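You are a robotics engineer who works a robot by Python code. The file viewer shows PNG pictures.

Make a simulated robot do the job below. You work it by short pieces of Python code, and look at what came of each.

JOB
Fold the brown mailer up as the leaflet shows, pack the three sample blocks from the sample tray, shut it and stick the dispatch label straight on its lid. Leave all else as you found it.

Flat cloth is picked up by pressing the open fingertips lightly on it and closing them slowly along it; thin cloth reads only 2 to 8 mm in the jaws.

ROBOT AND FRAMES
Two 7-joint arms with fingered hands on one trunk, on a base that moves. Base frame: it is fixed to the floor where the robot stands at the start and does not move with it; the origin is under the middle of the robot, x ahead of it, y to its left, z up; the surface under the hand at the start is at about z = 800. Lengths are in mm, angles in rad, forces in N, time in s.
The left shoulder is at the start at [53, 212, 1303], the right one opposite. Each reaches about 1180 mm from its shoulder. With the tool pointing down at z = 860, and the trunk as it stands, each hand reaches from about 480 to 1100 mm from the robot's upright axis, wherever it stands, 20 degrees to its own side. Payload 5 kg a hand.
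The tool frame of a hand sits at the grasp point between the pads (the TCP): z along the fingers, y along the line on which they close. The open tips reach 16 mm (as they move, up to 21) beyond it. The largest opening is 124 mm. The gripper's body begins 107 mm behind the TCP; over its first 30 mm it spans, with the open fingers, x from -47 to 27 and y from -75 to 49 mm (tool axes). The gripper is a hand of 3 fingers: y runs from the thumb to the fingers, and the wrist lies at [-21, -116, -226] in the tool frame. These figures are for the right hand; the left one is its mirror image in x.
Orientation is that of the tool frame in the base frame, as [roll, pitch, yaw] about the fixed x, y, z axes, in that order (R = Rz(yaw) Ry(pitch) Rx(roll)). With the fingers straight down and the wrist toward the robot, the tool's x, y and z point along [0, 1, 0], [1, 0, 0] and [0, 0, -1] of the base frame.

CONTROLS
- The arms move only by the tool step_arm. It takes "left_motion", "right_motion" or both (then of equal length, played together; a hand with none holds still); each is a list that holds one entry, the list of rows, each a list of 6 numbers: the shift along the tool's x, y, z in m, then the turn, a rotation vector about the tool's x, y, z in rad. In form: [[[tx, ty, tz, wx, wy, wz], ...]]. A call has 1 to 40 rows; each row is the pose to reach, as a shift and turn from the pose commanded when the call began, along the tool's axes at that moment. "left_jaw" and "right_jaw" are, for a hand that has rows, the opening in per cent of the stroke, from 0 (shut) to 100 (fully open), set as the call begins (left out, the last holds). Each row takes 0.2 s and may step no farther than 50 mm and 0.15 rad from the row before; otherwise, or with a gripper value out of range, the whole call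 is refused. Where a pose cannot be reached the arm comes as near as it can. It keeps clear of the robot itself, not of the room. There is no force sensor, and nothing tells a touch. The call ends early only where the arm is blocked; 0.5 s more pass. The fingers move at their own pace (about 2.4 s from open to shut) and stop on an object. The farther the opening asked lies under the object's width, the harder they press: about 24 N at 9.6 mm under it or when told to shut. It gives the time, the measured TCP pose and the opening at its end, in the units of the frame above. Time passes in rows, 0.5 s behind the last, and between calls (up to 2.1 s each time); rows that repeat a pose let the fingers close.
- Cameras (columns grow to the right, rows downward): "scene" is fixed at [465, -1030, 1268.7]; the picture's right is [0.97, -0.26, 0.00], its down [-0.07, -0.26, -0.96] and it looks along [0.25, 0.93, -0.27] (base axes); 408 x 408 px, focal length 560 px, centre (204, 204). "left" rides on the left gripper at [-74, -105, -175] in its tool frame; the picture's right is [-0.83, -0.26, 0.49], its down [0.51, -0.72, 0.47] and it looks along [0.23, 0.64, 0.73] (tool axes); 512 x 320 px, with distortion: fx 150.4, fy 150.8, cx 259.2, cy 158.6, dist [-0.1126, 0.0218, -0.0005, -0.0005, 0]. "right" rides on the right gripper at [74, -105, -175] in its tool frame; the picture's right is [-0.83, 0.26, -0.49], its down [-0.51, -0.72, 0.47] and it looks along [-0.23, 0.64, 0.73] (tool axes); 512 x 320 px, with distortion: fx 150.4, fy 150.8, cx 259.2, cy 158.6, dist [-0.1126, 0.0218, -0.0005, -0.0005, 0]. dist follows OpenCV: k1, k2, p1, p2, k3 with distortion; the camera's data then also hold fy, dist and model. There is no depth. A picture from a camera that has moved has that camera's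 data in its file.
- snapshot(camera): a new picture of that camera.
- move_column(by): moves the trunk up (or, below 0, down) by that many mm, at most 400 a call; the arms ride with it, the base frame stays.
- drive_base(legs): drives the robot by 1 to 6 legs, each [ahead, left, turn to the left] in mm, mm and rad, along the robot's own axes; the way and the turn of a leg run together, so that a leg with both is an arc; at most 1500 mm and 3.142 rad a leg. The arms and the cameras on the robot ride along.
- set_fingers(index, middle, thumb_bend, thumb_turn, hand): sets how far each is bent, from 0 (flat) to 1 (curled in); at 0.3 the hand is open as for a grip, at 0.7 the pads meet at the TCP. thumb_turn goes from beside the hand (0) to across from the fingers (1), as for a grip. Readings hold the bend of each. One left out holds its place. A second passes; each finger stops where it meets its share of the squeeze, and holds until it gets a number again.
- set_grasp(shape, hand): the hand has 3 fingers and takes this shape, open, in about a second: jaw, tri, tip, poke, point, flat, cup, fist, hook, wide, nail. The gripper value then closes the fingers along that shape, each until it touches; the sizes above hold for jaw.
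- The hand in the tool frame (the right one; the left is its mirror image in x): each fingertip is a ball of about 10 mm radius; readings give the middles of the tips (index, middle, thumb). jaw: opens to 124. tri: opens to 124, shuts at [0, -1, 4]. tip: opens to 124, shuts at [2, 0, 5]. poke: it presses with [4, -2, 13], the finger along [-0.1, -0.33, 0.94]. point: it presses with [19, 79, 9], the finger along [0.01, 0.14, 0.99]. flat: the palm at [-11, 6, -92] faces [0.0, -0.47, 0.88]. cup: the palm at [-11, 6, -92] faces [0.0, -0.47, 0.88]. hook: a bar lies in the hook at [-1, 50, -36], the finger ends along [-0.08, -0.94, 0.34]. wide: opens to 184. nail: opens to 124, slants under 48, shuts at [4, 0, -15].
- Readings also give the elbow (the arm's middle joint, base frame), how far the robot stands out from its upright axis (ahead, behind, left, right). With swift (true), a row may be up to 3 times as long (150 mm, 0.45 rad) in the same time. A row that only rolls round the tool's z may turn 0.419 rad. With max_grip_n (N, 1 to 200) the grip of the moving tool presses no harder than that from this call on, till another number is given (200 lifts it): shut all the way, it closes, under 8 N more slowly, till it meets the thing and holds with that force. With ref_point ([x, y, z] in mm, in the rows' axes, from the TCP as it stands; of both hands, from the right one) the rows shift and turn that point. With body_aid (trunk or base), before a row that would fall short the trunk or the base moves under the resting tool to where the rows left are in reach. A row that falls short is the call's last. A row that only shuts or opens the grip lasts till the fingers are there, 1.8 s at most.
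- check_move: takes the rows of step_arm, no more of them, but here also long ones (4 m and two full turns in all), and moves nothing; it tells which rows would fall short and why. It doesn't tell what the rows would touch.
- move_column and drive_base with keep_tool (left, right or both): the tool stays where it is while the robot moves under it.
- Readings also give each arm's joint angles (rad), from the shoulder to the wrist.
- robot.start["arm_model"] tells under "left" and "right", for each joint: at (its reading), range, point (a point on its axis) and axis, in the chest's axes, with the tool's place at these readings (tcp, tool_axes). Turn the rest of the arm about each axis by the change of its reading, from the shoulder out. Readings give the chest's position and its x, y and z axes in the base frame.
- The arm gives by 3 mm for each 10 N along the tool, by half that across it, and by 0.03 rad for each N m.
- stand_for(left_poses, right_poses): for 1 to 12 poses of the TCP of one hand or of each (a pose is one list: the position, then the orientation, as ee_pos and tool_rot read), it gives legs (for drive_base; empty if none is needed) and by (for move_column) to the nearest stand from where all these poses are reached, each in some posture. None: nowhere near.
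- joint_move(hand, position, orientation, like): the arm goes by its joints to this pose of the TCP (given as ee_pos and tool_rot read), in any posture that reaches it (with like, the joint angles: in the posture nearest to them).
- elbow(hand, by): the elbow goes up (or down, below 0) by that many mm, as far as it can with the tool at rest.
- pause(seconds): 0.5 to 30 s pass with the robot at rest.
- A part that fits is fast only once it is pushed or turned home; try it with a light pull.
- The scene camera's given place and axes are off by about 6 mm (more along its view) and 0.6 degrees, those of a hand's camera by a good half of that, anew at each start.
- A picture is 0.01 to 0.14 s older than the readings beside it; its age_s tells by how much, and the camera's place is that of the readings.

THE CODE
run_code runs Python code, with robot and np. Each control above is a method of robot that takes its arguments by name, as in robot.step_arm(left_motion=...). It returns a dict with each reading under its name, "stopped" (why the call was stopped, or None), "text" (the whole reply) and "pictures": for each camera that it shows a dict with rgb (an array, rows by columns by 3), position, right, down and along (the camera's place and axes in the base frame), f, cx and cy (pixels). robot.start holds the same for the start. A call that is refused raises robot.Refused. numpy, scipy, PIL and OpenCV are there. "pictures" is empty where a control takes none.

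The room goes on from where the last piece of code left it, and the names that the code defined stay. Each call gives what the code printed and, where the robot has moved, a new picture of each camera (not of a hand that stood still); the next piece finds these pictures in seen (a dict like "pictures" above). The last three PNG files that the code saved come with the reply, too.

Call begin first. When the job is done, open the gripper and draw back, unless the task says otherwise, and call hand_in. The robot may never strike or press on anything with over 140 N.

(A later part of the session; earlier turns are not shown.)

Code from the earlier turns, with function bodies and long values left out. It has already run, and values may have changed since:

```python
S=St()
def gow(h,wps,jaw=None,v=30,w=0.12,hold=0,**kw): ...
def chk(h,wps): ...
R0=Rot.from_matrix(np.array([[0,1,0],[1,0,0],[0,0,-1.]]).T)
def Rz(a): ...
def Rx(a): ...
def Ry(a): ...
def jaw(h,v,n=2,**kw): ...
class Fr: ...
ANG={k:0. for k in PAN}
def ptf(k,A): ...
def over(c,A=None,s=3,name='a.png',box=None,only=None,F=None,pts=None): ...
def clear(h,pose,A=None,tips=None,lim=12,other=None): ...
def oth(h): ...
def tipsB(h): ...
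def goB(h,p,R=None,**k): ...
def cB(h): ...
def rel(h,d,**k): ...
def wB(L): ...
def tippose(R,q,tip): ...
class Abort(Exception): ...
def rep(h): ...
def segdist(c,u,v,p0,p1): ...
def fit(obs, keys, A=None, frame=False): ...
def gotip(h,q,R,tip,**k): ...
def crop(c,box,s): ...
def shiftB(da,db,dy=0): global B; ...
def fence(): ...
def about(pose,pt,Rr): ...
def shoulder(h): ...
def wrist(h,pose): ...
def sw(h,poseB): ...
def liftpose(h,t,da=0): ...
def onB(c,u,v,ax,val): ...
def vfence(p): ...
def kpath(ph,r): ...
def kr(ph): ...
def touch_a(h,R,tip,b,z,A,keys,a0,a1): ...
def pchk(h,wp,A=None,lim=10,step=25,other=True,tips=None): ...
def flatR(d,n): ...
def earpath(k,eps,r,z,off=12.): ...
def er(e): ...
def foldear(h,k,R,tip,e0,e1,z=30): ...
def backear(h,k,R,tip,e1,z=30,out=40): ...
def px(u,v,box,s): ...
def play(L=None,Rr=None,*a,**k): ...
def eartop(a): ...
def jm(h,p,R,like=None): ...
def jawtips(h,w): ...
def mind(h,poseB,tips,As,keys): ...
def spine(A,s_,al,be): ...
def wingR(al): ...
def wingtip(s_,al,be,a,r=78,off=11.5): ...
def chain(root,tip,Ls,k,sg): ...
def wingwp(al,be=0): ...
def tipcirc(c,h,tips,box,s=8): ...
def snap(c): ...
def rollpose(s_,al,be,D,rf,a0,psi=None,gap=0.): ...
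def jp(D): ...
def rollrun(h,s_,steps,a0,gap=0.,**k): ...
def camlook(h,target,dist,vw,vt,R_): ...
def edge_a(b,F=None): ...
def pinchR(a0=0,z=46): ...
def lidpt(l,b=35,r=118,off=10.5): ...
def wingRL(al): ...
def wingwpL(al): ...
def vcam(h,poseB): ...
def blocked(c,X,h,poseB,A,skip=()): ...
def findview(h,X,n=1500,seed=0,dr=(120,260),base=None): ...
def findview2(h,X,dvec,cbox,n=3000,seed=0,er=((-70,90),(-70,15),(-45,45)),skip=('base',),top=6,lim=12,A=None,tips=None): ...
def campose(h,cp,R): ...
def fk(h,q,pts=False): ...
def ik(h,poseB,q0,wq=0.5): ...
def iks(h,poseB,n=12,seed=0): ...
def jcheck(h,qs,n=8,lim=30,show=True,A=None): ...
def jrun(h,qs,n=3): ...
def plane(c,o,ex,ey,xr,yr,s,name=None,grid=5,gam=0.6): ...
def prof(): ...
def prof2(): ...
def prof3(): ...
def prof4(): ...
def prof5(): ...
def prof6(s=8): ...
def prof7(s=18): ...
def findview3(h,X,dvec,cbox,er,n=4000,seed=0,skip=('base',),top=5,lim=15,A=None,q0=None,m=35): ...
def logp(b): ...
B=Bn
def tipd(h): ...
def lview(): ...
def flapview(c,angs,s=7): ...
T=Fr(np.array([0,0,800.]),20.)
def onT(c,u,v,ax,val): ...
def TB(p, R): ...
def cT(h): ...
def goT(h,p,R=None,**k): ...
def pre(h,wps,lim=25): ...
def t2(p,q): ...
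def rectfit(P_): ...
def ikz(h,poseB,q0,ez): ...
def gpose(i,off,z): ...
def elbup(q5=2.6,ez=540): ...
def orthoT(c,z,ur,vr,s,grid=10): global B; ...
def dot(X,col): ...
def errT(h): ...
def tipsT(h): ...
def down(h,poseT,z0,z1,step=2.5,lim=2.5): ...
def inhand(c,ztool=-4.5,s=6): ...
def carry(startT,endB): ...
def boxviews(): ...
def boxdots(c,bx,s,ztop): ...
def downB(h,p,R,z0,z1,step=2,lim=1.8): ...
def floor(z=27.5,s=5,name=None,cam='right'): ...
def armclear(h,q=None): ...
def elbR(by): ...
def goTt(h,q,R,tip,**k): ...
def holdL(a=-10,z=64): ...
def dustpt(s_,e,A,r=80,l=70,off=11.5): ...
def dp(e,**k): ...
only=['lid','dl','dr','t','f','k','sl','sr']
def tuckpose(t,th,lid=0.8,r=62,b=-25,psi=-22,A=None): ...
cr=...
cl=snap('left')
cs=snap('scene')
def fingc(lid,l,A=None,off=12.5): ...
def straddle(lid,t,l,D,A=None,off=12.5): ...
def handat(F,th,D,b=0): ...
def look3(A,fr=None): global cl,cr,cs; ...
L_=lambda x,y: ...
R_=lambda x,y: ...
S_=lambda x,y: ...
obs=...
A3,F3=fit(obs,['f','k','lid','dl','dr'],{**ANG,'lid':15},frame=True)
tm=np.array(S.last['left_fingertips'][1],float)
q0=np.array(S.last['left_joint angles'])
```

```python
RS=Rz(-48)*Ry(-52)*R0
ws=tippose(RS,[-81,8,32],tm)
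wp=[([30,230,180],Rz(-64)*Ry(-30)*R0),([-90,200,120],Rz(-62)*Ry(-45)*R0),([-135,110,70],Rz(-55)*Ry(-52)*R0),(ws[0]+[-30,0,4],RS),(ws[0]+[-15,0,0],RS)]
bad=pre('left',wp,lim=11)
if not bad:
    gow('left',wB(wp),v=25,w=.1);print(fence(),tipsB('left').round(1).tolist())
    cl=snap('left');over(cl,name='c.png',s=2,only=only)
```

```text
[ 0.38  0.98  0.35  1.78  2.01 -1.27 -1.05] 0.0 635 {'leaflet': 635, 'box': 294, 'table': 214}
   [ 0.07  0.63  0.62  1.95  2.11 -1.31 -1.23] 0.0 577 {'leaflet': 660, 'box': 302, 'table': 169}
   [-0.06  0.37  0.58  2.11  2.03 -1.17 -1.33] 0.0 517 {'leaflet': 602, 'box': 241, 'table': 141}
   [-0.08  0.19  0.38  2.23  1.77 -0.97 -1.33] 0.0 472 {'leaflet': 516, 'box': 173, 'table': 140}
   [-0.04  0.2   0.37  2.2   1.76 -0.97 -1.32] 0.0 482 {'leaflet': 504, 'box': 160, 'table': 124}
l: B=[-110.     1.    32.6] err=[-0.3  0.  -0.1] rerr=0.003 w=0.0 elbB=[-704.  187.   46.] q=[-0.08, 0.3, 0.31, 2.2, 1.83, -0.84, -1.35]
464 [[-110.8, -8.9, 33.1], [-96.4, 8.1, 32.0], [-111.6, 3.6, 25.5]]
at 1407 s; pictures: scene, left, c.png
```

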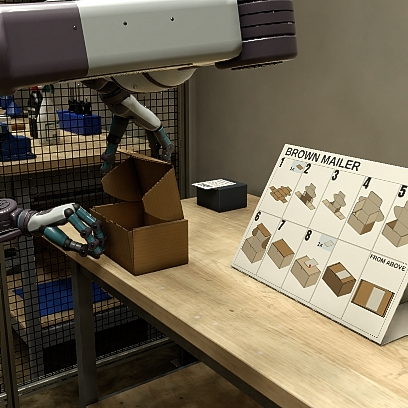

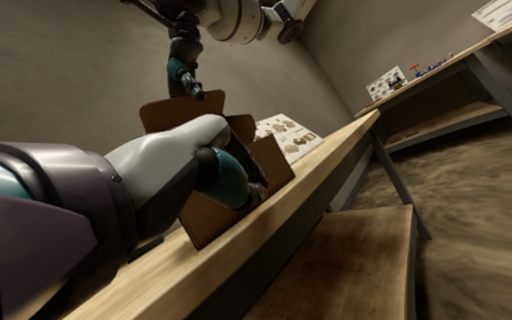

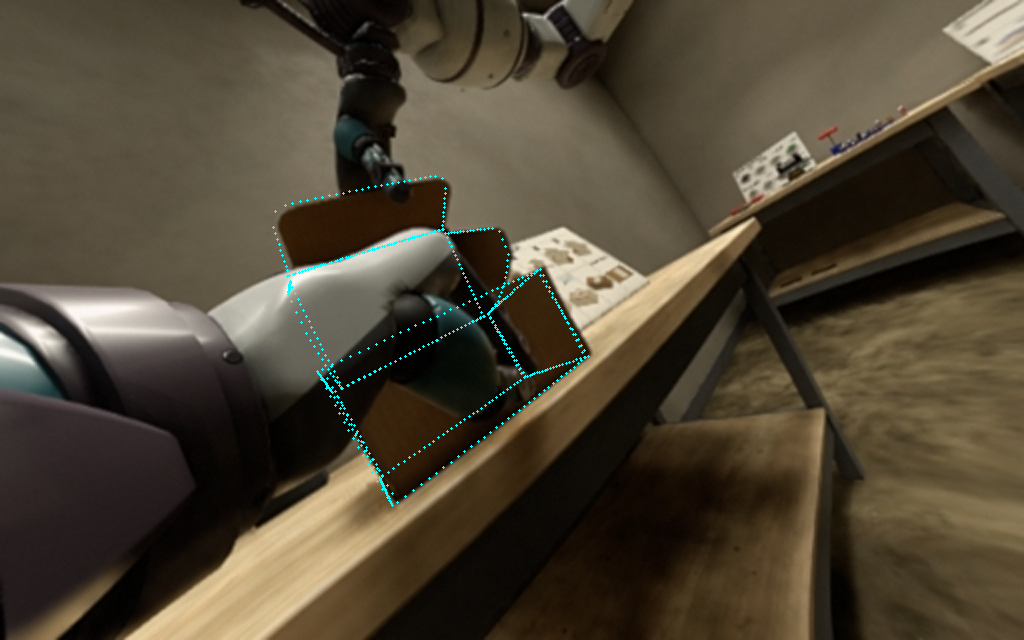

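```python
ws=tippose(RS,[-81,-3,32],tm)
goB('left',ws[0]+[-6,0,0],RS,v=5)
for d in (0,4,8,12):
    goB('left',ws[0]+[d,0,0],RS,v=2)
    print('   ',rep('right')[:70],S.last['left_fingertips'][1],S.last['right_fingertips'][:2])
F4=Fr(B.p([12,0,0]),B.yaw)
cs=snap('scene');cr=snap('right')
over(cs,{**ANG,'lid':17},F=F4,name='a.png',s=6,box=(85,130,215,280),only=only)
over(cr,{**ANG,'lid':17},F=F4,name='b.png',s=4,box=(130,110,350,300),only=only)
over(cs,name='c.png',s=12,box=(130,185,200,240),only=[])
```

```text
l: B=[-99.2 -10.3  32.1] err=[ 1.5 -0.2 -0.6] rerr=0.005 w=0.0 elbB=[-694.  184.   39.] q=[-0.06, 0.3, 0.28, 2.2, 1.8, -0.83, -1.33]
l: B=[-95.6 -10.4  33.2] err=[-0.9 -0.3  0.5] rerr=0.005 w=0.0 elbB=[-688.  186.   35.] q=[-0.05, 0.31, 0.28, 2.19, 1.79, -0.83, -1.33]
    r: B=[-13.2  -2.2 216. ] err=[ 1.   0.3 -0.8] rerr=0.003 w=111.1 elbB= [14.5, 0.2, 1.5] [[8.9, 64.6, 4.8], [-15.8, 65.1, 4.6]]
l: B=[-92.4  -9.2  33.1] err=[-1.7  0.9  0.4] rerr=0.007 w=0.0 elbB=[-686.  187.   36.] q=[-0.04, 0.31, 0.28, 2.19, 1.79, -0.83, -1.33]
    r: B=[-12.4  -2.3 217.1] err=[1.8 0.2 0.3] rerr=0.005 w=111.1 elbB=[ - [14.5, 0.2, 1.5] [[8.5, 66.4, 3.8], [-15.2, 66.3, 4.7]]
l: B=[-89.4 -10.8  34.3] err=[-2.7 -0.8  1.6] rerr=0.010 w=0.0 elbB=[-681.  186.   37.] q=[-0.03, 0.31, 0.27, 2.18, 1.79, -0.82, -1.32]
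    r: B=[-13.4  -3.3 218.9] err=[ 0.9 -0.8  2.1] rerr=0.007 w=111.8 elbB= [14.5, 0.2, 1.5] [[8.2, 65.1, 5.1], [-16.2, 65.3, 4.2]]
l: B=[-85.2 -10.   32.1] err=[-2.5  0.1 -0.6] rerr=0.010 w=0.0 elbB=[-676.  186.   35.] q=[-0.02, 0.31, 0.27, 2.18, 1.79, -0.82, -1.32]
    r: B=[-13.2  -3.2 219.3] err=[ 1.1 -0.8  2.5] rerr=0.009 w=111.1 elbB= [14.5, 0.2, 1.5] [[8.6, 65.4, 5.3], [-15.3, 64.9, 4.7]]
at 1411 s; pictures: scene, left, a.png, b.png, c.png
```

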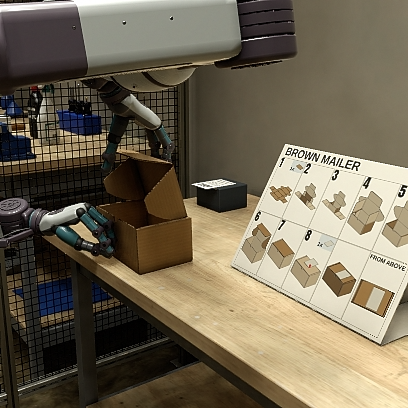

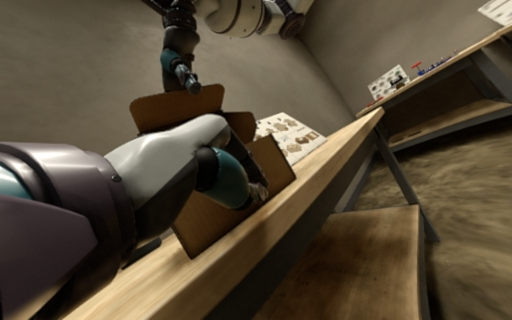

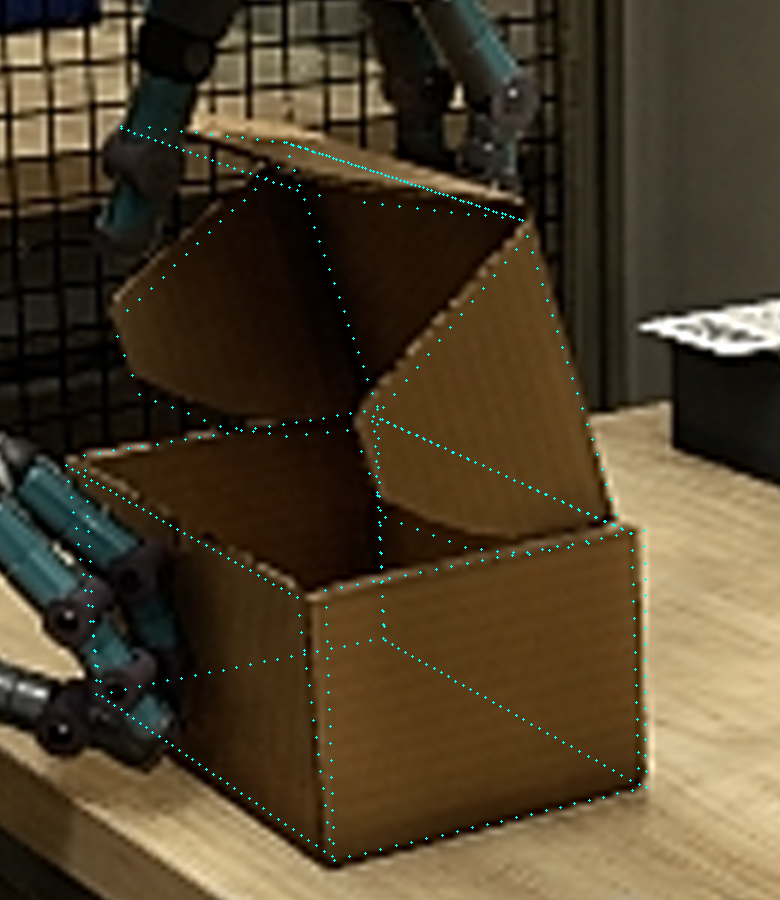

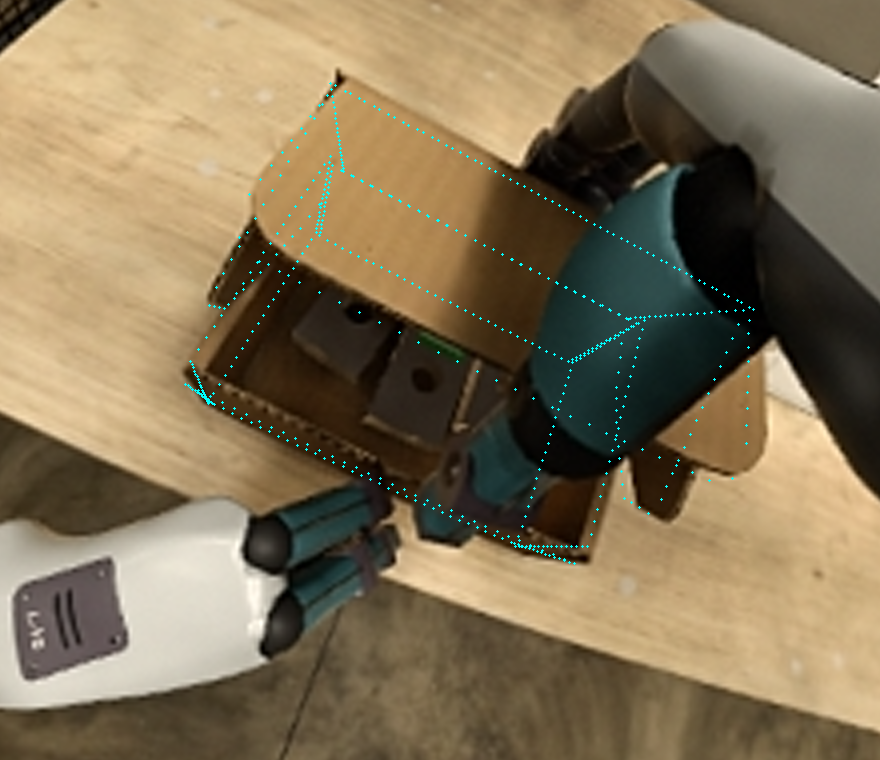

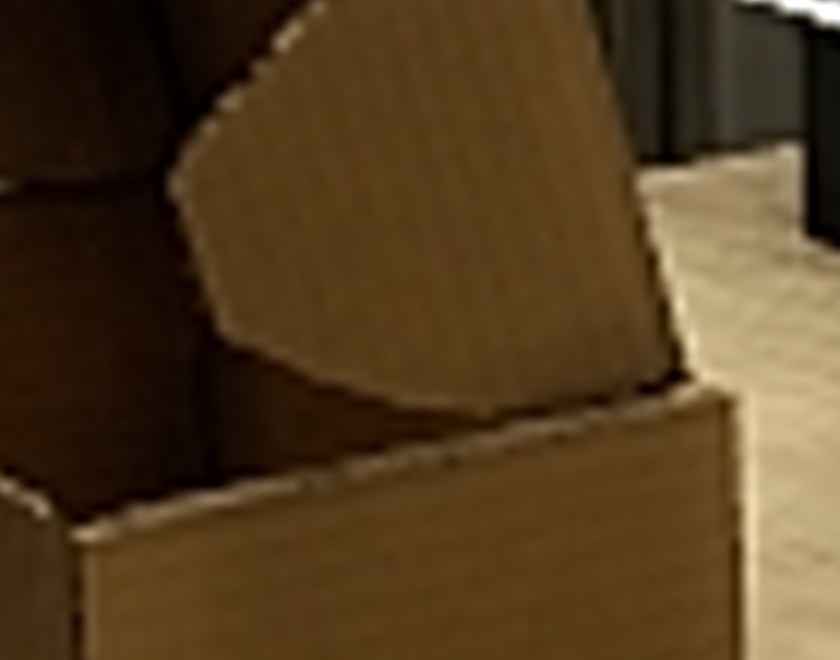

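```python
p_,R_c=cB('right')
goB('right',p_+[25,0,3],R_c,v=4)
goB('left',ws[0]+[-25,0,3],RS,v=6)
goB('right',p_+[45,0,5],R_c,v=10)
goB('right',p_+[45,0,110],R_c,v=20)
cs=snap('scene');cr=snap('right')
F4=Fr(B.p([10,0,0]),B.yaw)
over(cs,{**ANG,'lid':4,'k':90},F=F4,name='a.png',s=6,box=(85,130,215,280),only=only)
over(cr,{**ANG,'lid':4,'k':90},F=F4,name='b.png',s=6,box=(160,150,320,300),only=only)
```

```text
r: B=[  9.6  -1.6 219.4] err=[-1.2  0.9 -0.4] rerr=0.002 w=110.6 elbB=[ -70. -499.  499.] q=[2.14, 0.22, -1.68, 1.97, 1.06, -1.4, 1.78]
l: B=[-119.1   -9.5   36.9] err=[0.6 0.5 1.2] rerr=0.002 w=0.0 elbB=[-711.  182.   47.] q=[-0.1, 0.29, 0.3, 2.23, 1.81, -0.83, -1.34]
r: B=[ 30.2  -4.2 221.1] err=[-0.6 -1.7 -0.7] rerr=0.002 w=111.7 elbB=[ -69. -499.  503.] q=[2.13, 0.22, -1.68, 1.92, 1.07, -1.37, 1.74]
r: B=[ 31.3  -3.  327.7] err=[ 0.5 -0.6  0.9] rerr=0.001 w=111.7 elbB=[ -80. -500.  556.] q=[2.26, 0.22, -1.57, 1.9, 1.23, -1.44, 1.67]
at 1418 s; pictures: scene, right, left, a.png, b.png
```

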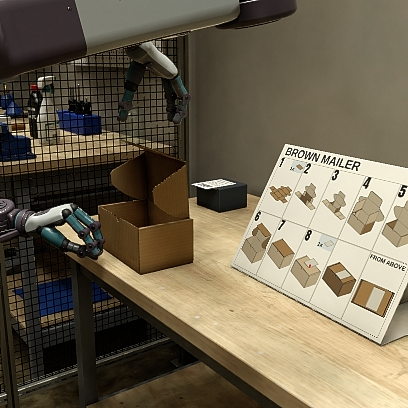

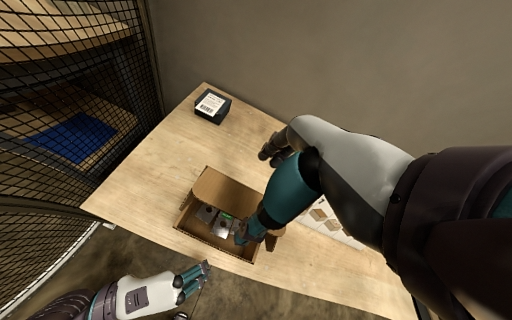

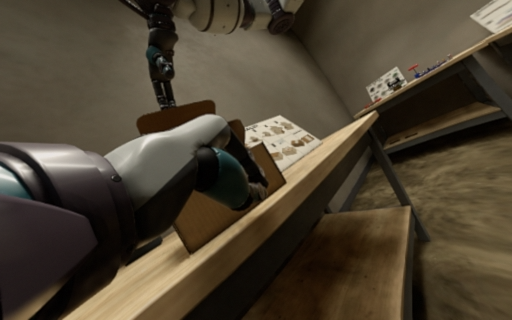

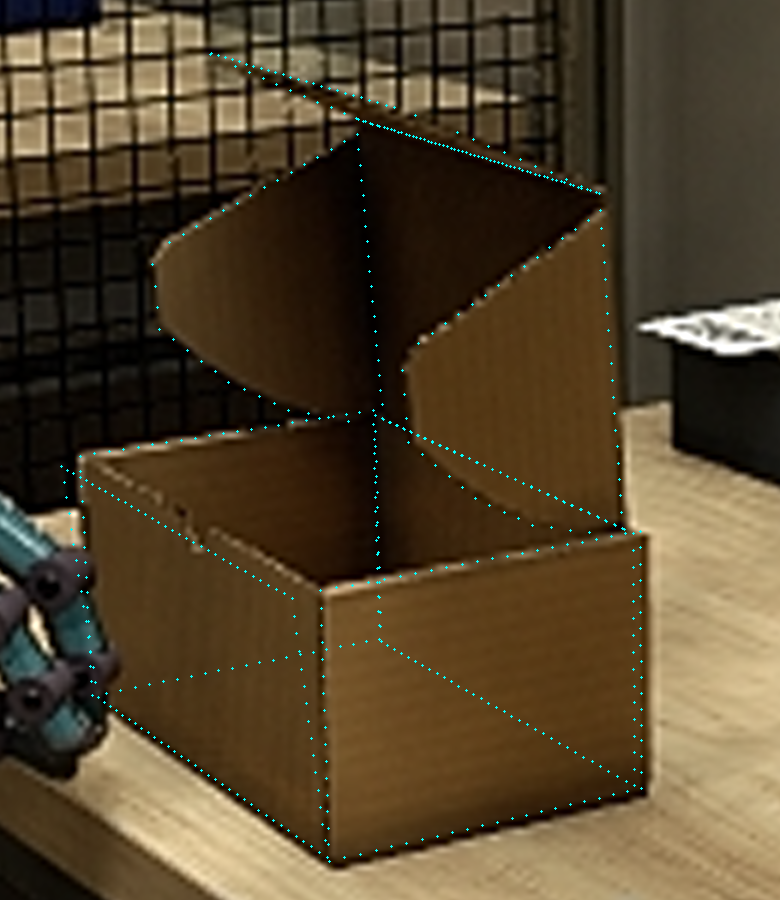

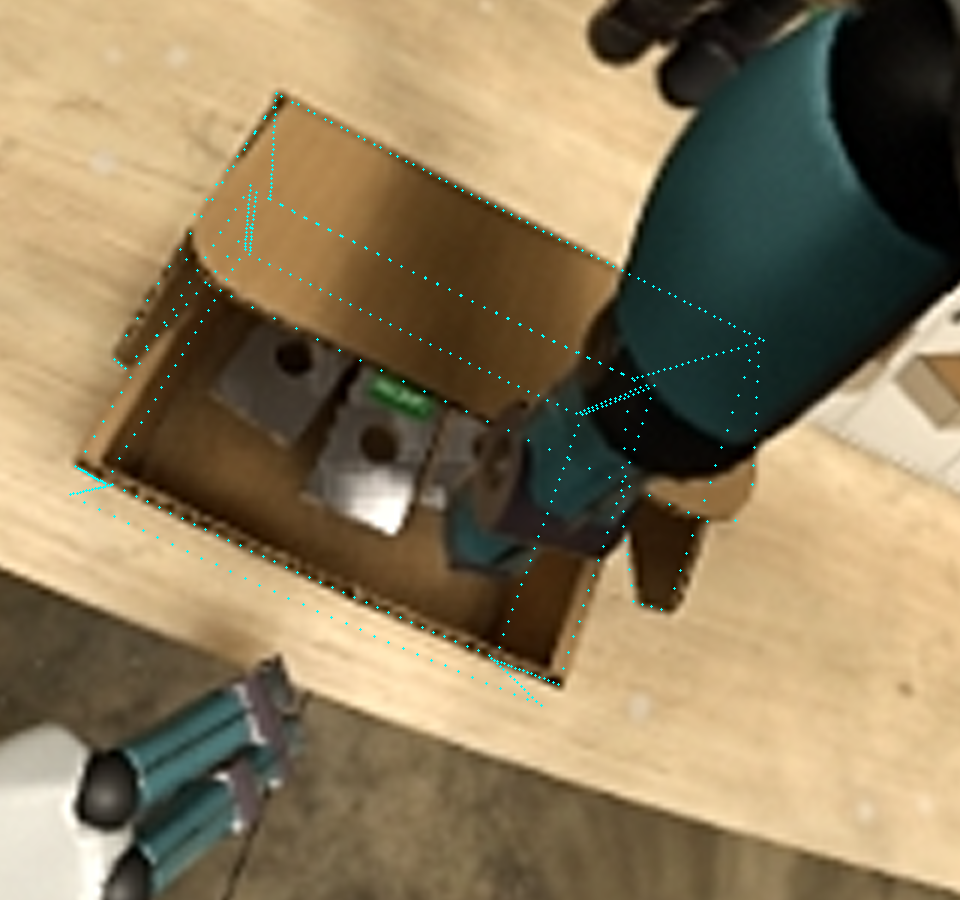

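```python
R_=lambda x,y:(cr,160+x/6,150+y/6)
obs=[(*S_(333,864),'sr',(-67,-107)),(*S_(648,793),'sr',(67,-107)),(*S_(648,534),'sr',(67,-210)),(*S_(80,458),'f',(-167.5,103.5)),(*S_(322,592),'f',(-167.5,-103.5)),(*S_(606,194),'lid',(297.5,-96)),
(*R_(76,468),'f',(-167.5,103.5)),(*R_(562,686),'f',(-167.5,-103.5)),(*R_(280,92),'lid',(297.5,96)),(*R_(115,358),'dl',(252,190)),(*R_(672,610),'dr',(252,-190)),(*S_(405,368),'dr',(252,-190)),(*S_(410,436),'dr',(225,-190)),(*S_(622,526),'k',(167.5,-96)),(*S_(153,262),'dl',(252,190)),(*R_(350,365),'t',(376,-76),(376,76))]
A3,F3=fit(obs,['f','k','lid','dl','dr','t'],{**ANG,'lid':4,'f':89},frame=True)
B=F3;ANG.update(A3);print(T.i(B.p([0,0,0])),B.yaw)
q0=np.array(S.last['left_joint angles'])
for a,tilt in[(-25,-22),(-28,-25),(-22,-28)]:
    R=Ry(tilt)*Rz(-88)*R0;w_=(np.array([a,104,70.]),R)
    q,e=ik('left',w_,np.array([0.72,1.01,-0.27,1.94,1.6,-1.4,-0.95]));J=fk('left',q,True)[2]
    print(a,tilt,q.round(2),round(e,1),sw('left',w_),vfence(J[3]),clear('left',B.pose(*w_),lim=30,tips=[[-8,16,5],[16,16,5],[0,-16,4]]))
TS=[[8,10,5],[-16,10,5],[0,-11,4]]
q=np.array(S.last['right_joint angles'])
for yaw,pit in [(55,-68),(65,-65),(70,-60)]:
  R=Rz(yaw)*Ry(pit)*R0
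  for e_ in (75,100,120,134):
    p_=dustpt('r',e_,ANG,r=72,l=62,off=12.5);w_=tippose(R,p_,TS[0] if e_>90+90-yaw else TS[1]);q,e=ik('right',w_,q)
    print(yaw,pit,e_,w_[0].round(),q.round(2),round(e,1),sw('right',w_),armclear('right',q),clear('right',B.pose(*w_),{**ANG,'dr':e_},lim=25,tips=TS))
```

```text
{'f': 88.6, 'k': 91.5, 'lid': 1.3, 'dl': 85.4, 'dr': 82.0, 't': 68.8, 'da': 11.2, 'db': -1.2, 'dyaw': 0.2} res [ 0.3 -0.4 -0.3 -0.8 -0.5 -0.4  0.7  0.8 -0.6  0.3 -0.2 -0.1  1.8  1.
 -1.6 -0.7  0.1  0.1  0.   0.1 -0.5  0.   0.3 -0.4  0.3  0.5 -0.1  0.6
  0.  -0.3  0. ]
[699.84019325 -15.70233871   0.        ] 18.257548054097917
-25 -22 [ 0.39  1.02  0.01  2.16  1.44 -1.16 -1.13] 0.0 498 233 {'f': (6, 'index'), 'fl': (2, 'middle'), 'kl': (2, 'middle'), 'dl': (-3, 'palm'), 'sl': (2, 'thumb'), 'pl': (18, 'thumb'), 'il': (1, 'middle')}
-28 -25 [ 0.34  0.98  0.06  2.19  1.4  -1.14 -1.16] 0.0 487 238 {'f': (1, 'index'), 'fl': (2, 'middle'), 'kl': (4, 'middle'), 'dl': (5, 'palm'), 'sl': (2, 'thumb'), 'pl': (18, 'thumb'), 'il': (1, 'middle')}
-22 -28 [ 0.32  0.96  0.08  2.19  1.37 -1.12 -1.19] 0.0 484 243 {'f': (4, 'index'), 'fl': (2, 'middle'), 'kl': (0, 'middle'), 'dl': (5, 'palm'), 'sl': (2, 'thumb'), 'pl': (19, 'thumb'), 'il': (1, 'middle')}
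55 -68 75 [ -24. -124.  154.] [ 2.11  0.52 -2.52  2.12 -1.31 -1.25  2.6 ] 0.0 512 {'leaflet': 253, 'box': 204, 'table': 91} {'dr': (-9, 'index')}
55 -68 100 [-31. -93. 153.] [ 2.08  0.47 -2.48  2.12 -1.26 -1.26  2.55] 0.0 512 {'leaflet': 256, 'box': 178, 'table': 93} {'dr': (-9, 'index'), 'sr': (21, 'thumb'), 'pr': (21, 'thumb'), 'ir': (22, 'thumb')}
55 -68 120 [-26. -69. 154.] [ 2.07  0.42 -2.45  2.1  -1.22 -1.26  2.53] 0.0 520 {'leaflet': 250, 'box': 153, 'table': 92} {'dr': (0, 'index'), 'sr': (22, 'thumb'), 'pr': (21, 'thumb'), 'ir': (21, 'thumb')}
55 -68 134 [  2. -66. 154.] [ 2.08  0.41 -2.44  2.04 -1.22 -1.23  2.58] 0.0 541 {'leaflet': 231, 'box': 141, 'table': 85} {'dr': (-2, 'middle'), 't': (24, 'middle'), 'sr': (22, 'thumb'), 'pr': (21, 'thumb'), 'ir': (21, 'thumb')}
65 -65 75 [ -24. -128.  154.] [ 2.16  0.55 -2.52  2.07 -1.49 -1.09  2.81] 0.0 534 {'leaflet': 224, 'box': 218, 'table': 96} {'dr': (-12, 'index')}
65 -65 100 [-31. -97. 154.] [ 2.13  0.51 -2.48  2.07 -1.43 -1.09  2.75] 0.0 531 {'leaflet': 231, 'box': 189, 'table': 97} {'dr': (-5, 'index'), 'sr': (24, 'thumb'), 'pr': (24, 'thumb'), 'ir': (25, 'thumb')}
65 -65 120 [ -5. -82. 154.] [ 2.13  0.47 -2.45  2.01 -1.42 -1.07  2.79] 0.0 554 {'leaflet': 208, 'box': 171, 'table': 96} {'dr': (-1, 'middle'), 'sr': (23, 'thumb'), 'pr': (22, 'thumb'), 'ir': (22, 'thumb')}
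65 -65 134 [  4. -66. 154.] [ 2.12  0.44 -2.43  1.99 -1.39 -1.06  2.79] 0.0 563 {'leaflet': 201, 'box': 154, 'table': 96} {'dr': (-6, 'middle'), 't': (18, 'middle'), 'sr': (25, 'thumb'), 'pr': (24, 'thumb'), 'ir': (24, 'thumb')}
70 -60 75 [ -24. -130.  155.] [ 2.21  0.57 -2.52  2.05 -1.57 -0.96  2.93] 0.0 538 {'leaflet': 217, 'box': 224, 'table': 119} {'dr': (-12, 'index')}
70 -60 100 [-31. -99. 155.] [ 2.19  0.52 -2.48  2.06 -1.5  -0.95  2.86] 0.0 535 {'leaflet': 223, 'box': 195, 'table': 119} {'dr': (-3, 'index')}
70 -60 120 [ -4. -82. 155.] [ 2.18  0.48 -2.45  1.99 -1.49 -0.94  2.91] 0.0 560 {'leaflet': 200, 'box': 173, 'table': 119} {'dr': (-3, 'middle'), 't': (20, 'middle')}
70 -60 134 [  4. -66. 155.] [ 2.17  0.45 -2.43  1.97 -1.47 -0.94  2.91] 0.0 569 {'leaflet': 193, 'box': 156, 'table': 119} {'dr': (-8, 'middle'), 't': (12, 'middle')}
at 1418 s; pictures: none, as the robot has not moved
```

```python
ANG.update(t=62,k=90.5,lid=2.5)
for a,tilt,z in[(-26,-30,78),(-30,-30,80),(-28,-34,80),(-32,-26,80)]:
    R=Ry(tilt)*Rz(-88)*R0;w_=(np.array([a,104,z*1.]),R)
    print(a,tilt,z,sw('left',w_),clear('left',B.pose(*w_),lim=30,tips=[[-8,16,5],[16,16,5],[0,-16,4]]))
def pushflap(s_,e,R,tips,A=None,r=70,l=62,off=12):
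    A={**(A or ANG),'d'+s_:e};Rp,tp_=ptf('d'+s_,A);n=-Rp[:,2]
    W=R.apply(np.array(tips,float));d=W@n;i=d.argmin()
    c=dustpt(s_,e,A,r=r,l=l,off=off)
    m=W[:2].mean(0);m=m-n*(m@n)+n*d.min()
    return c-m,R
RP=Rz(60)*Ry(-64)*R0
q=np.array(S.last['right_joint angles'])
for e_ in (68,82,100,120,134):
    w_=pushflap('r',e_,RP,TS);q,e=ik('right',w_,q)
    print(e_,w_[0].round(),q.round(2),round(e,1),sw('right',w_),armclear('right',q),clear('right',B.pose(*w_),{**ANG,'dr':e_},lim=25,tips=TS))
w0=pushflap('r',66,RP,TS)
wpR=[([-40,-60,340],Rz(25)*Rx(10)*R0),([-60,-160,280],Rz(50)*Ry(-30)*R0),([-50,-165,190],Rz(60)*Ry(-55)*R0),w0]
pre('right',wpR,lim=15);print(chk('right',wB(wpR)))
```

```text
-26 -30 78 473 {'f': (3, 'index'), 'fl': (2, 'middle'), 'kl': (4, 'middle'), 'dl': (14, 'palm'), 'sl': (2, 'thumb'), 'pl': (15, 'middle'), 'il': (1, 'middle')}
-30 -30 80 469 {'f': (1, 'index'), 'fl': (2, 'middle'), 'kl': (7, 'middle'), 'dl': (18, 'palm'), 'sl': (2, 'thumb'), 'pl': (13, 'middle'), 'il': (1, 'middle')}
-28 -34 80 462 {'f': (0, 'index'), 'fl': (2, 'middle'), 'kl': (6, 'middle'), 'dl': (23, 'palm'), 'sl': (2, 'thumb'), 'pl': (12, 'middle'), 'il': (1, 'middle')}
-32 -26 80 477 {'f': (2, 'index'), 'fl': (2, 'middle'), 'kl': (9, 'middle'), 'dl': (13, 'palm'), 'sl': (2, 'thumb'), 'pl': (14, 'middle'), 'il': (1, 'middle')}
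68 [  -3. -148.  155.] [ 2.17  0.59 -2.52  2.07 -1.42 -1.09  2.77] 0.0 531 {'leaflet': 226, 'box': 230, 'table': 101} {'dr': (1, 'index')}
82 [ -13. -131.  154.] [ 2.15  0.56 -2.5   2.09 -1.39 -1.09  2.72] 0.0 524 {'leaflet': 235, 'box': 215, 'table': 102} {'dr': (1, 'index')}
100 [ -18. -105.  154.] [ 2.13  0.52 -2.47  2.09 -1.33 -1.1   2.67] 0.0 522 {'leaflet': 239, 'box': 192, 'table': 102} {'dr': (1, 'index')}
120 [-13. -77. 154.] [ 2.11  0.47 -2.43  2.07 -1.28 -1.09  2.64] 0.0 531 {'leaflet': 235, 'box': 164, 'table': 102} {'dr': (1, 'index'), 'sr': (24, 'thumb'), 'pr': (22, 'thumb'), 'ir': (22, 'thumb')}
134 [ -7. -64. 154.] [ 2.11  0.45 -2.42  2.05 -1.26 -1.09  2.64] 0.0 538 {'leaflet': 230, 'box': 150, 'table': 101} {'dr': (1, 'middle'), 'pr': (25, 'thumb'), 'ir': (25, 'thumb')}
   [ 2.23  0.46 -1.51  2.15  1.23 -1.24  1.35] 0.0 501 {'leaflet': 385, 'box': 273, 'table': 449}
   [ 1.95  0.91 -1.58  2.46  0.54 -0.72  1.08] 0.5 374 {'leaflet': 399, 'box': 291, 'table': 355}
   [ 1.07  0.93 -1.07  2.28  0.13 -0.08  0.84] 0.0 451 {'leaflet': 303, 'box': 265, 'table': 168}
   [ 0.93  0.78 -0.96  2.07  0.09  0.14  0.74] 0.0 532 {'leaflet': 225, 'box': 232, 'table': 87}
  near ([-1.0, -150.0, 155.0], {'dr': (5, 'index')})
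every row is in reach
right fingertips at the last pose, as now bent (base frame): [[707.0, 116.0, 1011.0], [731.0, 111.0, 1011.0], [704.0, 57.0, 894.0]]
at 1418 s; pictures: scene
```

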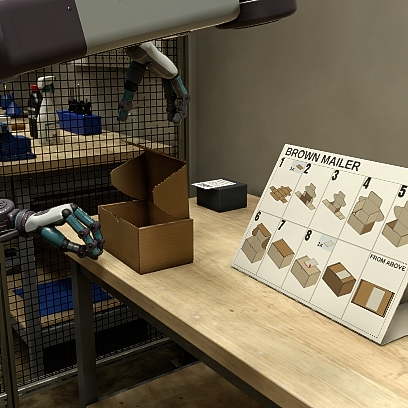

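```python
RH=Ry(-30)*Rz(-88)*R0
goB('left',[-150,70,90],Rz(-60)*Ry(-48)*R0,v=25)
jaw('left',jp(52),6,max_grip_n=20)
wp=[([-120,104,150],RH),([-50,104,137],RH),([-30,104,100],RH),([-25,104,80],RH)]
bad=pre('left',wp,lim=5)
```

```text
l: B=[-147.9   71.4   90. ] err=[2.1 1.4 0. ] rerr=0.004 w=0.0 elbB=[-690.  285.   86.] q=[-0.09, 0.51, 0.48, 2.2, 2.01, -1.06, -1.26]
   [ 0.04  0.93  0.47  2.46  1.45 -1.22 -1.12] 1.0 373 {'leaflet': 567, 'box': 213, 'table': 285}
   [ 0.27  0.97  0.24  2.32  1.42 -1.19 -1.12] 0.0 435 {'leaflet': 517, 'box': 158, 'table': 245}
   [ 0.3   0.94  0.16  2.25  1.37 -1.16 -1.18] 0.0 463 {'leaflet': 493, 'box': 134, 'table': 210}
   [ 0.3   0.93  0.13  2.22  1.35 -1.14 -1.21] 0.0 474 {'leaflet': 483, 'box': 128, 'table': 194}
at 1421 s; pictures: scene, left
```

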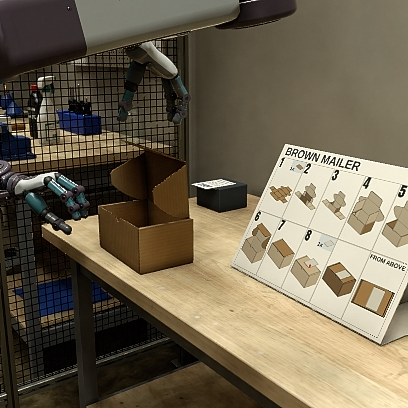

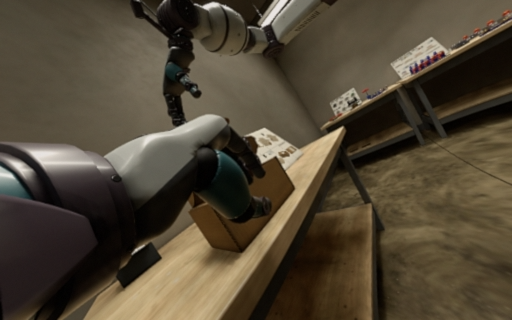

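```python
wp=[([-105,115,135],Ry(-42)*Rz(-88)*R0),([-52,104,135],RH),([-30,104,100],RH),([-25,104,80],RH)]
bad=pre('left',wp,lim=5)
if not bad:
    gow('left',wB(wp[:2]),v=20);gow('left',wB(wp[2:]),v=10)
    goB('left',[-25,104,80],RH,jaw=0,hold=8,max_grip_n=20);jaw('left',0,3)
    print(tipsB('left').round(1).tolist())
    goB('left',[-25,104,75],RH,v=2);print(fence())
    cl=snap('left');over(cl,name='c.png',s=2,only=only)
```

```text
[-0.04  0.79  0.51  2.46  1.38 -1.11 -1.36] 1.9 372 {'leaflet': 576, 'box': 229, 'table': 269}
   [ 0.27  0.94  0.25  2.32  1.41 -1.22 -1.13] 0.0 434 {'leaflet': 518, 'box': 159, 'table': 241}
   [ 0.31  0.92  0.17  2.25  1.36 -1.19 -1.19] 0.0 463 {'leaflet': 493, 'box': 134, 'table': 207}
   [ 0.3   0.9   0.14  2.22  1.35 -1.17 -1.22] 0.0 474 {'leaflet': 483, 'box': 128, 'table': 191}
l: B=[-51.8 104.3 133.6] err=[ 0.2  0.3 -1.4] rerr=0.003 w=32.1 elbB=[-514.  444.  219.] q=[0.21, 1.05, 0.24, 2.32, 1.44, -1.1, -1.12]
l: B=[-24.9 104.6  80.1] err=[0.1 0.6 0.1] rerr=0.005 w=32.1 elbB=[-505.  429.  193.] q=[0.28, 1.01, 0.1, 2.22, 1.38, -1.05, -1.19]
l: B=[-24.8 104.1  80.2] err=[0.2 0.1 0.2] rerr=0.003 w=6.9 elbB=[-505.  429.  193.] q=[0.28, 1.01, 0.1, 2.22, 1.38, -1.05, -1.19]
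[[-28.6, 93.9, 71.7], [-8.6, 92.7, 83.7], [-23.3, 118.0, 76.6]]
l: B=[-24.7 104.2  79.8] err=[0.3 0.2 4.8] rerr=0.006 w=5.5 elbB=[-504.  431.  195.] q=[0.28, 1.01, 0.1, 2.22, 1.38, -1.05, -1.2]
229
at 1431 s; pictures: scene, left, c.png
```

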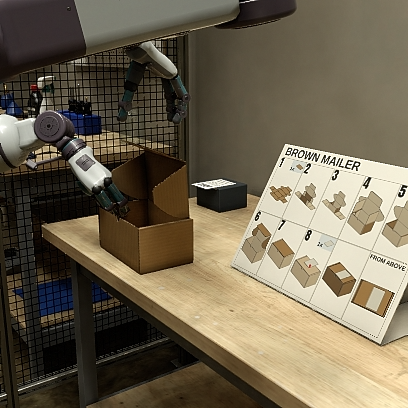

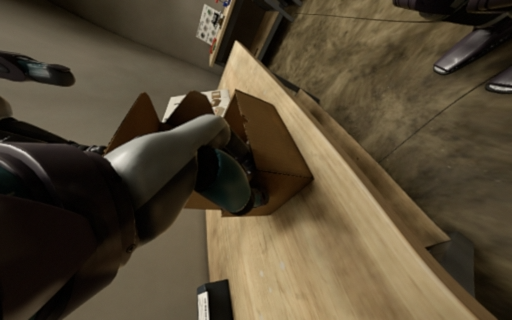

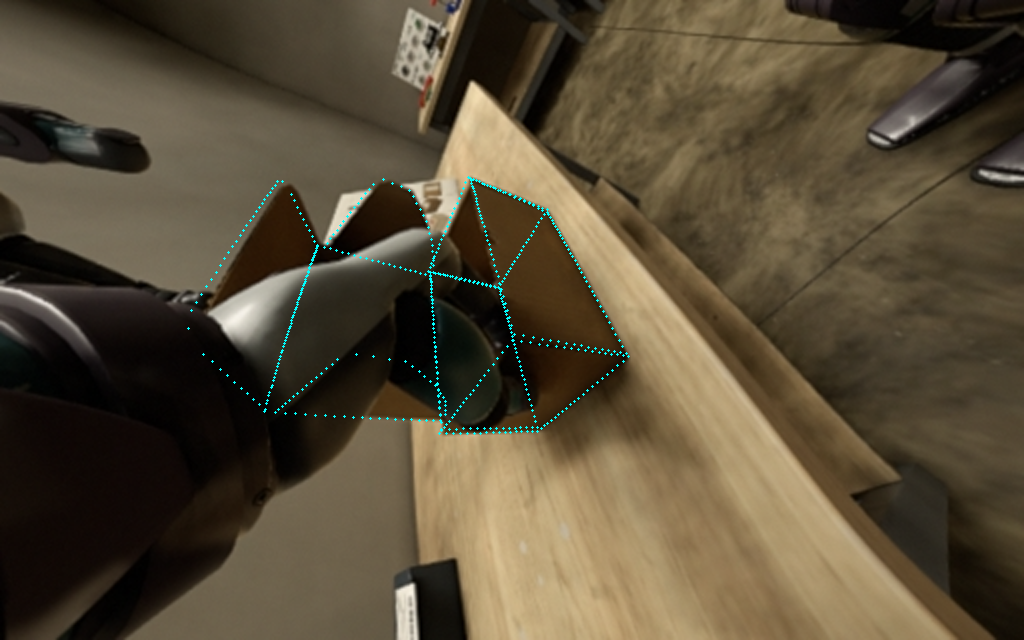

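```python
jaw('right',jp(22),8,max_grip_n=15)
TS=S.last['right_fingertips'];print(TS)
w0=pushflap('r',66,RP,TS)
wpR=[([20,-90,345],Rz(25)*Rx(10)*R0),([25,-180,290],Rz(50)*Ry(-25)*R0),([10,-185,210],Rz(60)*Ry(-50)*R0),(w0[0]+[0,-15,5],RP),w0]
bad=pre('right',wpR,lim=4)
if not bad:
    gow('right',wB(wpR[:3]),v=25,w=.1);print(armclear('right'))
    gow('right',wB(wpR[3:]),v=15,w=.08);print(armclear('right'))
    cr=snap('right');over(cr,name='b.png',s=2,only=only)
```

```text
[[8.6, 5.2, 5.6], [-16.0, 1.6, 3.4], [-0.5, -6.4, 2.5]]
   [ 2.21  0.51 -1.51  2.04  1.27 -1.18  1.19] 0.0 544 {'leaflet': 374, 'box': 272, 'table': 441}
   [ 2.02  0.87 -1.57  2.24  0.89 -0.64  0.78] 0.0 465 {'leaflet': 349, 'box': 279, 'table': 374}
   [ 1.37  0.96 -1.25  2.18  0.55 -0.08  0.59] 0.0 491 {'leaflet': 268, 'box': 270, 'table': 197}
   [ 1.01  0.83 -1.04  2.08  0.5   0.17  0.39] 0.0 530 {'leaflet': 228, 'box': 246, 'table': 99}
   [ 1.    0.8  -1.04  2.07  0.49  0.15  0.38] 0.0 533 {'leaflet': 225, 'box': 231, 'table': 92}
r: B=[  10.5 -186.3  210.6] err=[ 0.5 -1.3  0.6] rerr=0.005 w=0.2 elbB=[-324. -789.  285.] q=[1.4, 0.96, -1.3, 2.17, 0.36, -0.06, 0.78]
{'leaflet': 268, 'box': 271, 'table': 201}
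r: B=[   1.  -148.9  159.7] err=[-0.4 -0.5 -0.8] rerr=0.006 w=0.2 elbB=[-382. -726.  150.] q=[0.95, 0.78, -0.99, 2.06, 0.22, 0.14, 0.62]
{'leaflet': 227, 'box': 231, 'table': 93}
at 1442 s; pictures: scene, right, b.png
```

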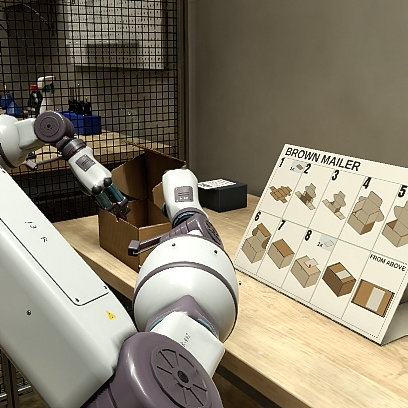

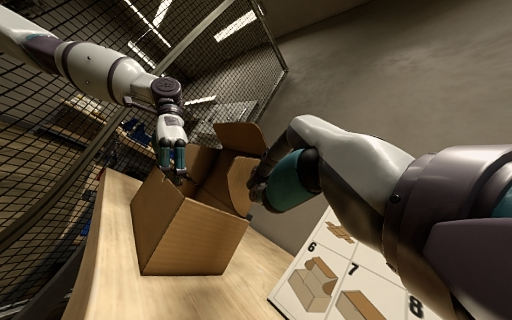

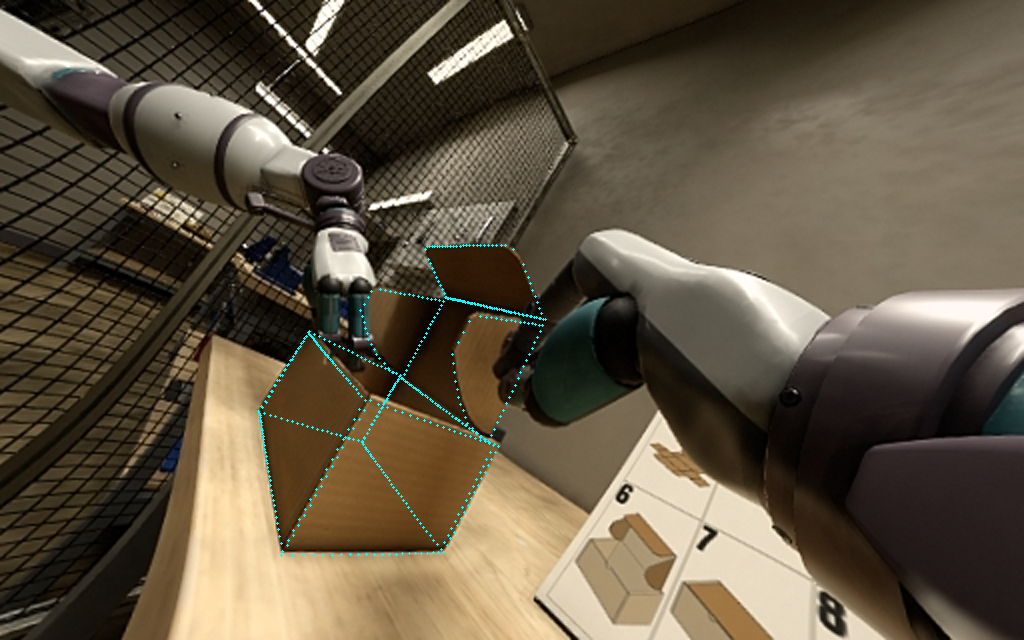

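```python
TS=S.last['right_fingertips']
A2={**ANG,'lid':0.5,'k':89.5}
gow('right',wB([pushflap('r',e,RP,TS,A=A2) for e in (80,95,110,120,127,132)]),v=6)
cr=snap('right');over(cr,{**A2,'dr':132},name='a.png',s=5,box=(130,90,330,280),only=only)
gow('right',wB([pushflap('r',e,RP,TS,A=A2) for e in (120,105,90,72)]),v=8)
cr=snap('right');over(cr,{**A2,'dr':91},name='b.png',s=5,box=(130,90,330,280),only=only)
print(rep('left'))
```

```text
r: B=[ -1.  -63.2 164.3] err=[-1.4 -1.5  0.9] rerr=0.003 w=0.2 elbB=[-354. -659.  106.] q=[0.96, 0.6, -1.01, 2.04, 0.18, 0.01, 0.57]
r: B=[   1.6 -142.   163.3] err=[ 0.3 -0.2 -0.1] rerr=0.004 w=0.2 elbB=[-375. -722.  150.] q=[0.96, 0.77, -0.99, 2.06, 0.23, 0.13, 0.62]
l: B=[-25.5 103.5  78.5] err=[-0.5 -0.5  3.5] rerr=0.003 w=4.6 elbB=[-506.  426.  196.] q=[0.27, 1.0, 0.09, 2.21, 1.38, -1.04, -1.21]
at 1449 s; pictures: scene, right, a.png, b.png
```

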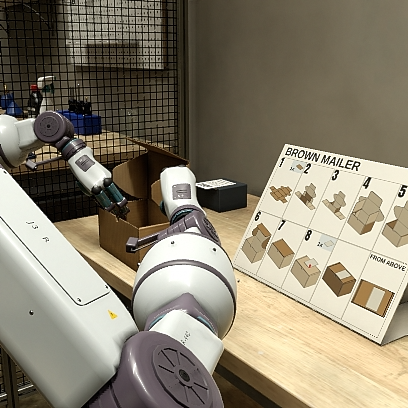

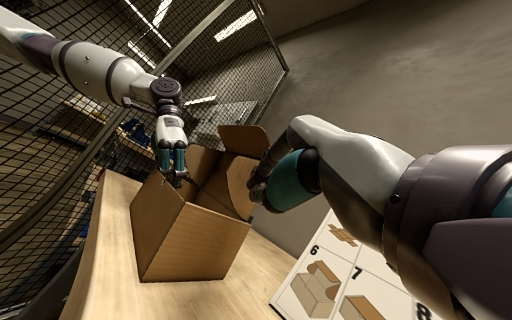

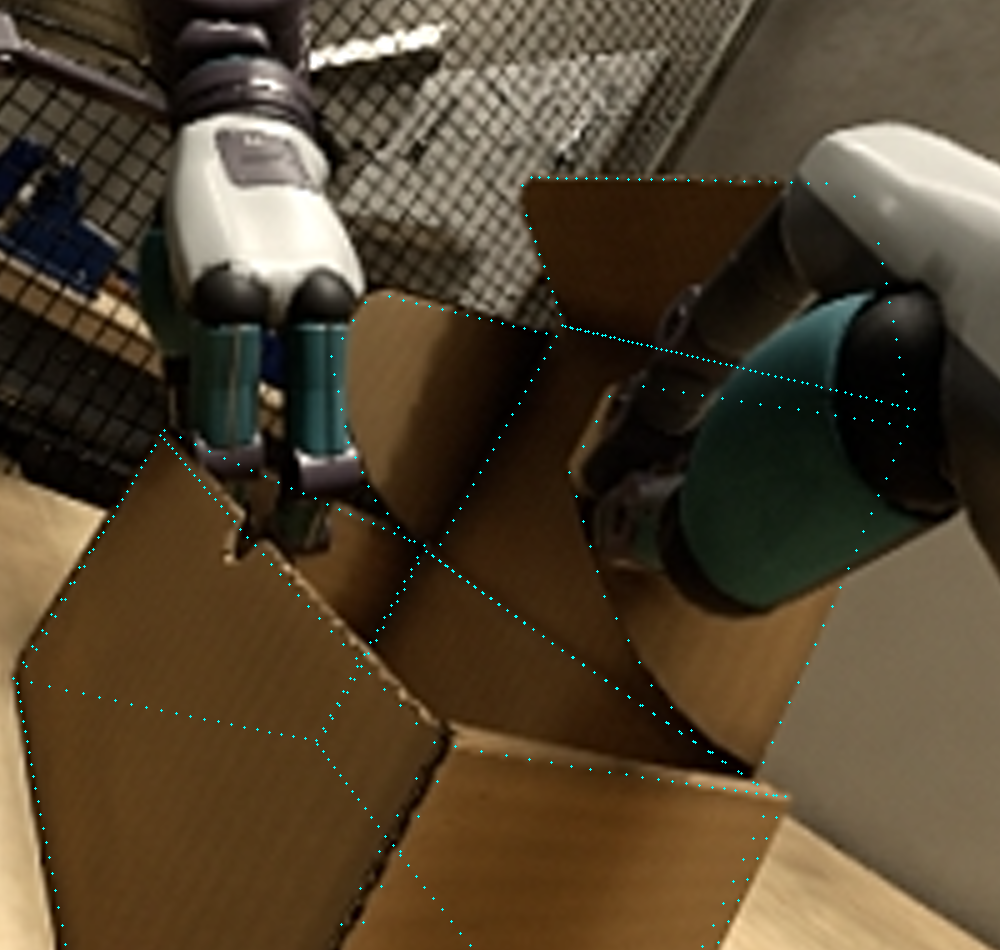

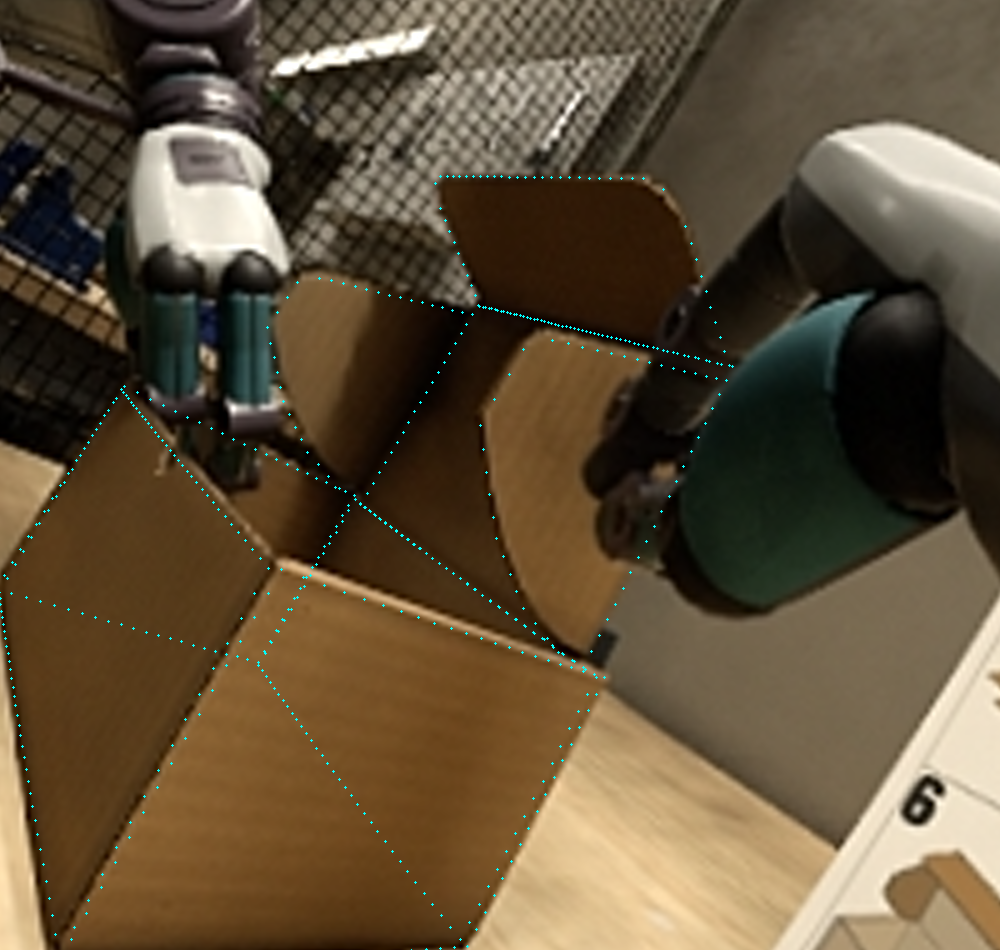

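```python
ANG.update(lid=0.5,k=89.5,dr=91)
wpR=[([10,-190,200],Rz(58)*Ry(-50)*R0),([25,-190,250],Rz(40)*Ry(-25)*R0),([0,-180,230],Rz(10)*Ry(-10)*Rx(5)*R0)]
bad=pre('right',wpR,lim=15)
if not bad:
    gow('right',wB(wpR),v=25,w=.1);elbup(ez=520)
    cr=snap('right');over(cr,name='b.png',s=6,box=(140,110,300,270),only=only)
    over(cr,name='a.png',s=6,box=(140,110,300,270),only=[])
```

```text
[ 1.29  0.95 -1.2   2.18  0.4  -0.1   0.69] 0.0 490 {'leaflet': 270, 'box': 284, 'table': 188}
   [ 1.6   0.83 -1.24  2.3   0.65 -0.92  0.82] 0.0 443 {'leaflet': 340, 'box': 258, 'table': 274}
   [ 1.64  0.62 -1.25  2.32  0.62 -1.56  1.3 ] 0.0 436 {'leaflet': 332, 'box': 220, 'table': 239}
r: B=[  -0.8 -179.8  230.7] err=[-0.8  0.2  0.7] rerr=0.004 w=0.2 elbB=[-180. -675.  319.] q=[1.67, 0.62, -1.27, 2.32, 0.63, -1.56, 1.32]
r: B=[  -1.3 -181.2  229.8] err=[0. 0. 0.] rerr=0.000 w=0.2 elbB=[-164. -680.  517.] q=[2.2, 0.63, -1.82, 2.32, 0.73, -1.26, 1.68] {'leaflet': 375, 'box': 221, 'table': 381}
at 1454 s; pictures: scene, right, b.png, a.png
```

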